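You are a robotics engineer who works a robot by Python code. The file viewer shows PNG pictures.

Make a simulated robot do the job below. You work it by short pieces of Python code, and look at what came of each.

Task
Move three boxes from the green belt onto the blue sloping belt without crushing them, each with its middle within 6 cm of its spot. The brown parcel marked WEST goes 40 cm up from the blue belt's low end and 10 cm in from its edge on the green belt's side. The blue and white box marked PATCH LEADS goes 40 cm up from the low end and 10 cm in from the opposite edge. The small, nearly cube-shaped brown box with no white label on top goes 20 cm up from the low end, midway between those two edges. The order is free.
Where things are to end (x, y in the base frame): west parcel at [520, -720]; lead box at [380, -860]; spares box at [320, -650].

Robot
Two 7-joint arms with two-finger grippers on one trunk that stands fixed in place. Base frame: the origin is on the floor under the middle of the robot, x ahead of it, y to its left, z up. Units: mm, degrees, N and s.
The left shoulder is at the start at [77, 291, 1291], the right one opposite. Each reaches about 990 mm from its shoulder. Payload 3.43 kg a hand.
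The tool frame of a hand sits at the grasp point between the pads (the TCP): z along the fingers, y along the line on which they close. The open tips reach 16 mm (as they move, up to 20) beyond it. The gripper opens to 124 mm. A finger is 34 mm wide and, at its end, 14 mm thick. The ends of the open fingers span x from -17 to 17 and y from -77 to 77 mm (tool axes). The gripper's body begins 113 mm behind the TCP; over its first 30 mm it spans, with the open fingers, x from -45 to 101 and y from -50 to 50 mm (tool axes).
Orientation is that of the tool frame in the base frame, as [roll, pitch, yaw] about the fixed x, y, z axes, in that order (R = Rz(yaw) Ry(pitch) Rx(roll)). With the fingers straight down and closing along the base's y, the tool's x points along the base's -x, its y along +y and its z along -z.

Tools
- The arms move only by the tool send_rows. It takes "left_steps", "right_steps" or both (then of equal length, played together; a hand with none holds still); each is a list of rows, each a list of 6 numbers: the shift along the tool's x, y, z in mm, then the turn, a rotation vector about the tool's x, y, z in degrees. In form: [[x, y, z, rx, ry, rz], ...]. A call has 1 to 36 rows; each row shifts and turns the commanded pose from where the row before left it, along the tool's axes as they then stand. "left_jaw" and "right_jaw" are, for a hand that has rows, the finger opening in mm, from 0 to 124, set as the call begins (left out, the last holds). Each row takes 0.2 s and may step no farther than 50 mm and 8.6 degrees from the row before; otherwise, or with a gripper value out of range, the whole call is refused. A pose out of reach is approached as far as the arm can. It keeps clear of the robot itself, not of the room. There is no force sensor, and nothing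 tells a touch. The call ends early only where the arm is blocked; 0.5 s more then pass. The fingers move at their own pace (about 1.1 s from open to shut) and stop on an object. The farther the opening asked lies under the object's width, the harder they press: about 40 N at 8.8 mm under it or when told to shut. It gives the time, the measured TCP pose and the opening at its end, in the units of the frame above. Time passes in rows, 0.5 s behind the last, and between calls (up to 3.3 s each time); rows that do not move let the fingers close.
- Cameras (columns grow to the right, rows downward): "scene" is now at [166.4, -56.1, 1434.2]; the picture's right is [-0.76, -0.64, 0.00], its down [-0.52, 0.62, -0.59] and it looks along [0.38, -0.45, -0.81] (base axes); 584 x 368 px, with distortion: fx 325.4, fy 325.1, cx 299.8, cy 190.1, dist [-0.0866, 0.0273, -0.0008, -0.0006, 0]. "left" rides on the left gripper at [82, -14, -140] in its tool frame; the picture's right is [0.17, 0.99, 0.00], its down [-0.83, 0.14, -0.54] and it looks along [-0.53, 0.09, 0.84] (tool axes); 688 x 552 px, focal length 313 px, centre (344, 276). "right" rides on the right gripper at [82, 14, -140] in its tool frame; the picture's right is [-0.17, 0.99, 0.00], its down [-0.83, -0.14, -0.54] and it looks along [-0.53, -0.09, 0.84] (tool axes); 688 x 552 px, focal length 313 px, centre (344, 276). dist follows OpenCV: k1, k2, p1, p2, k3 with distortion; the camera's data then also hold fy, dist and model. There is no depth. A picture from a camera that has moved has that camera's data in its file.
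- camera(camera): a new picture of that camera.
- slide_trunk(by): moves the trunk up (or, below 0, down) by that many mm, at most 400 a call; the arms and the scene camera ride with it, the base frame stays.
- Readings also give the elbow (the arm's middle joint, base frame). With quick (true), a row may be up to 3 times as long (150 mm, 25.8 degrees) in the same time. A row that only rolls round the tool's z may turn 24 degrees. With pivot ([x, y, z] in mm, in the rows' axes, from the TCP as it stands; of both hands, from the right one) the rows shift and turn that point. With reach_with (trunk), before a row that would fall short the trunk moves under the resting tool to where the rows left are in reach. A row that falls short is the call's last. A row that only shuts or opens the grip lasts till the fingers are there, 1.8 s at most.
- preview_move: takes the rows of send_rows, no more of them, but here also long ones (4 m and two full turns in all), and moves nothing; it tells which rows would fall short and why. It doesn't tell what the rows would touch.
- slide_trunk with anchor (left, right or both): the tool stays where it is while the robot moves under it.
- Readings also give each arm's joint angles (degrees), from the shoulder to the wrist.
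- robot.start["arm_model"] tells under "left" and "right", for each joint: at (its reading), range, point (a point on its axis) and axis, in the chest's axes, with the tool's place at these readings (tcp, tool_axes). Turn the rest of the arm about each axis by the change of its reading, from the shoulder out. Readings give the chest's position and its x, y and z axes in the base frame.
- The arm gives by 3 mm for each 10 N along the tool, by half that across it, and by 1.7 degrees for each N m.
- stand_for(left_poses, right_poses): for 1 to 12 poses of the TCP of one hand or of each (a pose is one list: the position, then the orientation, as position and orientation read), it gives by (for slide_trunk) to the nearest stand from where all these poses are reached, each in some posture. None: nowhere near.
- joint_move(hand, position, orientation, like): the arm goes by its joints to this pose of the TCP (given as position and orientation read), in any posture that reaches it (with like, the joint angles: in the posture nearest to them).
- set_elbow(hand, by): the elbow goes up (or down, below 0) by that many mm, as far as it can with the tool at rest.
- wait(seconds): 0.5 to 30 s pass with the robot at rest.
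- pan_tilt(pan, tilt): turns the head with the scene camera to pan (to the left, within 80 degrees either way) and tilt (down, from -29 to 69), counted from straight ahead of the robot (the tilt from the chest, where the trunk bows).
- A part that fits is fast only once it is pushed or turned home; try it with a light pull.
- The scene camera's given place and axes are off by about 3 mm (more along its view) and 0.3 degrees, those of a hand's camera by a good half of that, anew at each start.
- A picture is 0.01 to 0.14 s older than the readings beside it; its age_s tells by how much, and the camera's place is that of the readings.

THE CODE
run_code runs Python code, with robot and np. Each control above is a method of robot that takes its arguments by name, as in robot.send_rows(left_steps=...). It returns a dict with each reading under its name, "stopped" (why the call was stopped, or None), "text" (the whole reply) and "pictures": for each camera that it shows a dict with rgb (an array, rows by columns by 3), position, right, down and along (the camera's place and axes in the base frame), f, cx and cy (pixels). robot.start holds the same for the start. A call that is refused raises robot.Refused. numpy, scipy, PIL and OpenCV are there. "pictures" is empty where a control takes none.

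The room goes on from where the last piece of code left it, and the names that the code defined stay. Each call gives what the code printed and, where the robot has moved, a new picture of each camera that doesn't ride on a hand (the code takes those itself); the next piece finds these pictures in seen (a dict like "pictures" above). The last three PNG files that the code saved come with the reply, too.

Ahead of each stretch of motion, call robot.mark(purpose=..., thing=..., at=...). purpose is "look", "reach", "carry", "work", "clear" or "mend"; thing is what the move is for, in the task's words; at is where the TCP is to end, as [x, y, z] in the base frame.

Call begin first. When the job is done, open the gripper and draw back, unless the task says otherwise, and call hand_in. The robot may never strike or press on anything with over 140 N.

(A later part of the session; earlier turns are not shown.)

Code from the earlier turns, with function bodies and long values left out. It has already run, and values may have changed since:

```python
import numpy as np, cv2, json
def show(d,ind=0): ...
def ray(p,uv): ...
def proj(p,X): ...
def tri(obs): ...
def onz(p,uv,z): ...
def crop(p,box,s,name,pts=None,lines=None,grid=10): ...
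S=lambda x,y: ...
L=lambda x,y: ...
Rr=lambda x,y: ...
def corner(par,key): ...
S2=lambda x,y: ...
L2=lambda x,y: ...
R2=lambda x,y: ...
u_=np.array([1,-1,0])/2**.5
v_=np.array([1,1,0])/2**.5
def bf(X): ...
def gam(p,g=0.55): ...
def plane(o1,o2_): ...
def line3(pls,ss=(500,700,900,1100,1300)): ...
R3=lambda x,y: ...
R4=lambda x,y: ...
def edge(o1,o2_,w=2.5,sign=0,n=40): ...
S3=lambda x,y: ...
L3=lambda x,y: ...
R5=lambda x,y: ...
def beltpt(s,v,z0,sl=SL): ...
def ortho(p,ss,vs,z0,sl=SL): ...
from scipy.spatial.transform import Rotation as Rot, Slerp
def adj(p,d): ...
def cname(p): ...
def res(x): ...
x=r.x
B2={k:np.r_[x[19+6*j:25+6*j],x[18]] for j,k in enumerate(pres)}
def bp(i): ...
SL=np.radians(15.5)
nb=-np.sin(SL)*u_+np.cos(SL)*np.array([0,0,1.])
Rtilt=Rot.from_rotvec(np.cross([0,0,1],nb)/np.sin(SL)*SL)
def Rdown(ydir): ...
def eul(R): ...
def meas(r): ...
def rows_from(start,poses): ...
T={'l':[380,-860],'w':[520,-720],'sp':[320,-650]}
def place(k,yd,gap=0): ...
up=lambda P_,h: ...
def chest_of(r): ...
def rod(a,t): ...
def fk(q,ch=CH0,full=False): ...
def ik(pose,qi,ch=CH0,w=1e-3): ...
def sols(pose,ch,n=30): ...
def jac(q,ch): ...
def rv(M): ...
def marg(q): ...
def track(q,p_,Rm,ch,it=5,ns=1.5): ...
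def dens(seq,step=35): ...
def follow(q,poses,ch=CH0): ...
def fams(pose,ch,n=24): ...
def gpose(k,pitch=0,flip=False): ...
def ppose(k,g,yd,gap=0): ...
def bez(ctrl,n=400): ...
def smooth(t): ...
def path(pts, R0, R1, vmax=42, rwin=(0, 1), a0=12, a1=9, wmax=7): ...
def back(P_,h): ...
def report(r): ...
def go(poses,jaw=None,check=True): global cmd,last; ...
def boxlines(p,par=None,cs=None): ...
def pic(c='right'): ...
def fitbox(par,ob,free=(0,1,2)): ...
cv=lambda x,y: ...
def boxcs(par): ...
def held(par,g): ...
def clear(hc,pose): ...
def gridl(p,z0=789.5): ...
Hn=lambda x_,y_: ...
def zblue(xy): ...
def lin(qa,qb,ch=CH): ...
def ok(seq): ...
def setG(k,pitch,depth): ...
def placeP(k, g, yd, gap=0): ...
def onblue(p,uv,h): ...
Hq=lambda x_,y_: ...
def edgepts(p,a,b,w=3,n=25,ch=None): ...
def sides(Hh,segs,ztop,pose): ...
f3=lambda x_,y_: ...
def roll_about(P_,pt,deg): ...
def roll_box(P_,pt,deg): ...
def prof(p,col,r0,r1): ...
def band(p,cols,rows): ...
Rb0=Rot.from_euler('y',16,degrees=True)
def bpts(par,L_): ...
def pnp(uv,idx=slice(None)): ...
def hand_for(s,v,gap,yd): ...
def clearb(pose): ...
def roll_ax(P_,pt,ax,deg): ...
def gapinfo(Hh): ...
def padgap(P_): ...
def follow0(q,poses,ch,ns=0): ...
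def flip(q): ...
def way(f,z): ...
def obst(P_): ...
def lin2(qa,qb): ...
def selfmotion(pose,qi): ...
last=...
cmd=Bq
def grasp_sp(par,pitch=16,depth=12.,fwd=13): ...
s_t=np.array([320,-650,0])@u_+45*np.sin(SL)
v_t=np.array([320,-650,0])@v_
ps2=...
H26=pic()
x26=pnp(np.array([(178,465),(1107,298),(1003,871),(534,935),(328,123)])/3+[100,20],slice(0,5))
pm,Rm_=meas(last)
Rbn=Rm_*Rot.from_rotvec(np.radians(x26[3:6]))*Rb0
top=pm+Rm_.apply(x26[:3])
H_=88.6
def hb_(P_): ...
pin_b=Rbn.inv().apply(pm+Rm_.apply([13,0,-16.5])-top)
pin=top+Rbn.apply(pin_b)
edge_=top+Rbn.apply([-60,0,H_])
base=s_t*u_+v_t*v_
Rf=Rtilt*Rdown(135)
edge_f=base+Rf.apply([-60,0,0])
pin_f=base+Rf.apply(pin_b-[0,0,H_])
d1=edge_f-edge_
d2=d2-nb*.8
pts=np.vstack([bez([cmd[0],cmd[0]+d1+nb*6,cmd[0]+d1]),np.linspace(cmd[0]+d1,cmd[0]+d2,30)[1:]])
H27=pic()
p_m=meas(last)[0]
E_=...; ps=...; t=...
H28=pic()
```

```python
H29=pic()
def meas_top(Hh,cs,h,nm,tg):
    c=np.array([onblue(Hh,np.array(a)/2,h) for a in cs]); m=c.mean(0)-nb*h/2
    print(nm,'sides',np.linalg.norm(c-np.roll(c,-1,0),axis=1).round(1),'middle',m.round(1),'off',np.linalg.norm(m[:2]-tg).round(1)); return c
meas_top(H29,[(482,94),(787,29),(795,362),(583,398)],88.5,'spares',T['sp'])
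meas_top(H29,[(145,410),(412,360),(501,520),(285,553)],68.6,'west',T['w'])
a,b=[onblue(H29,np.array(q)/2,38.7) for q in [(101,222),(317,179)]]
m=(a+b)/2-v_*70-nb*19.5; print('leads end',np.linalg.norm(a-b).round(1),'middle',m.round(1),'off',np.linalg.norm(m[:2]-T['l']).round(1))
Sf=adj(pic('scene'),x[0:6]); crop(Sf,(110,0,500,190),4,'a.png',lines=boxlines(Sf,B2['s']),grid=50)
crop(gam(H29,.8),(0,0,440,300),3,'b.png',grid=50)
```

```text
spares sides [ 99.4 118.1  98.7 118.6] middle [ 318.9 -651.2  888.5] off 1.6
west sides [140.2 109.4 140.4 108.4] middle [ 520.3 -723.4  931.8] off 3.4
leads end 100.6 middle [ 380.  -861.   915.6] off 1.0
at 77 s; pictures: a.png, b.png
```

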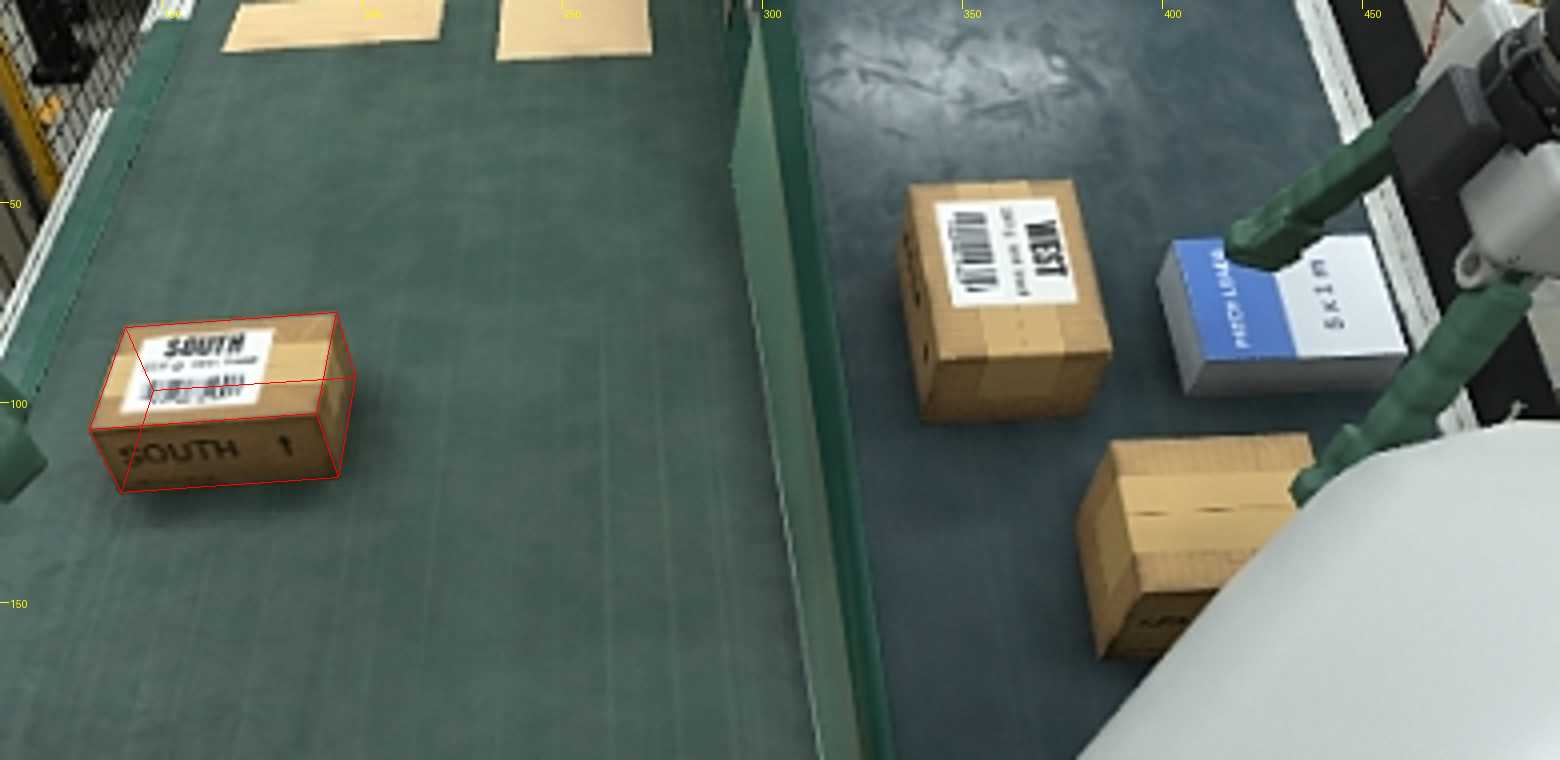

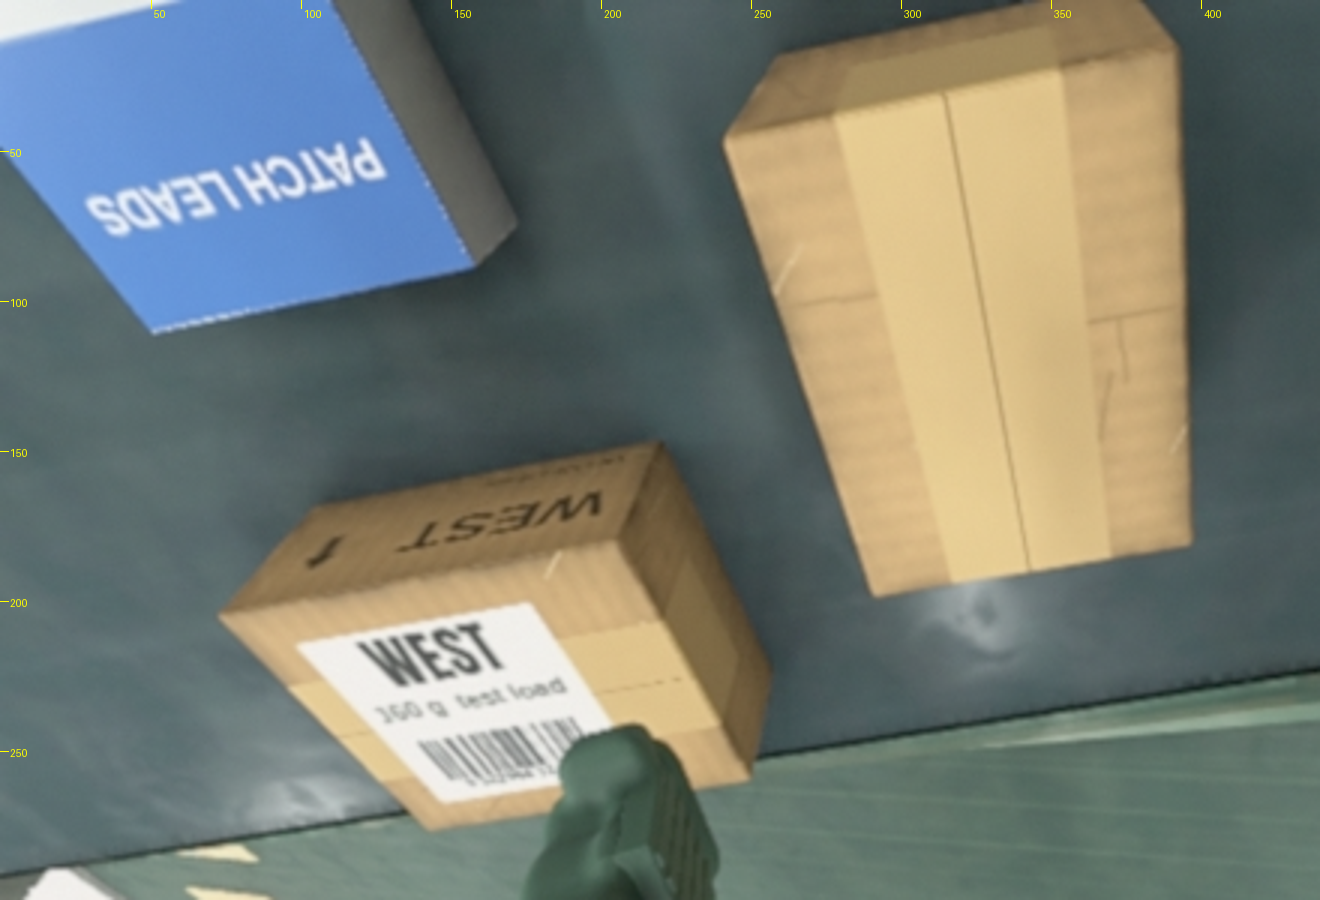

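Request:
hand_in()

```text
Handed in.
```

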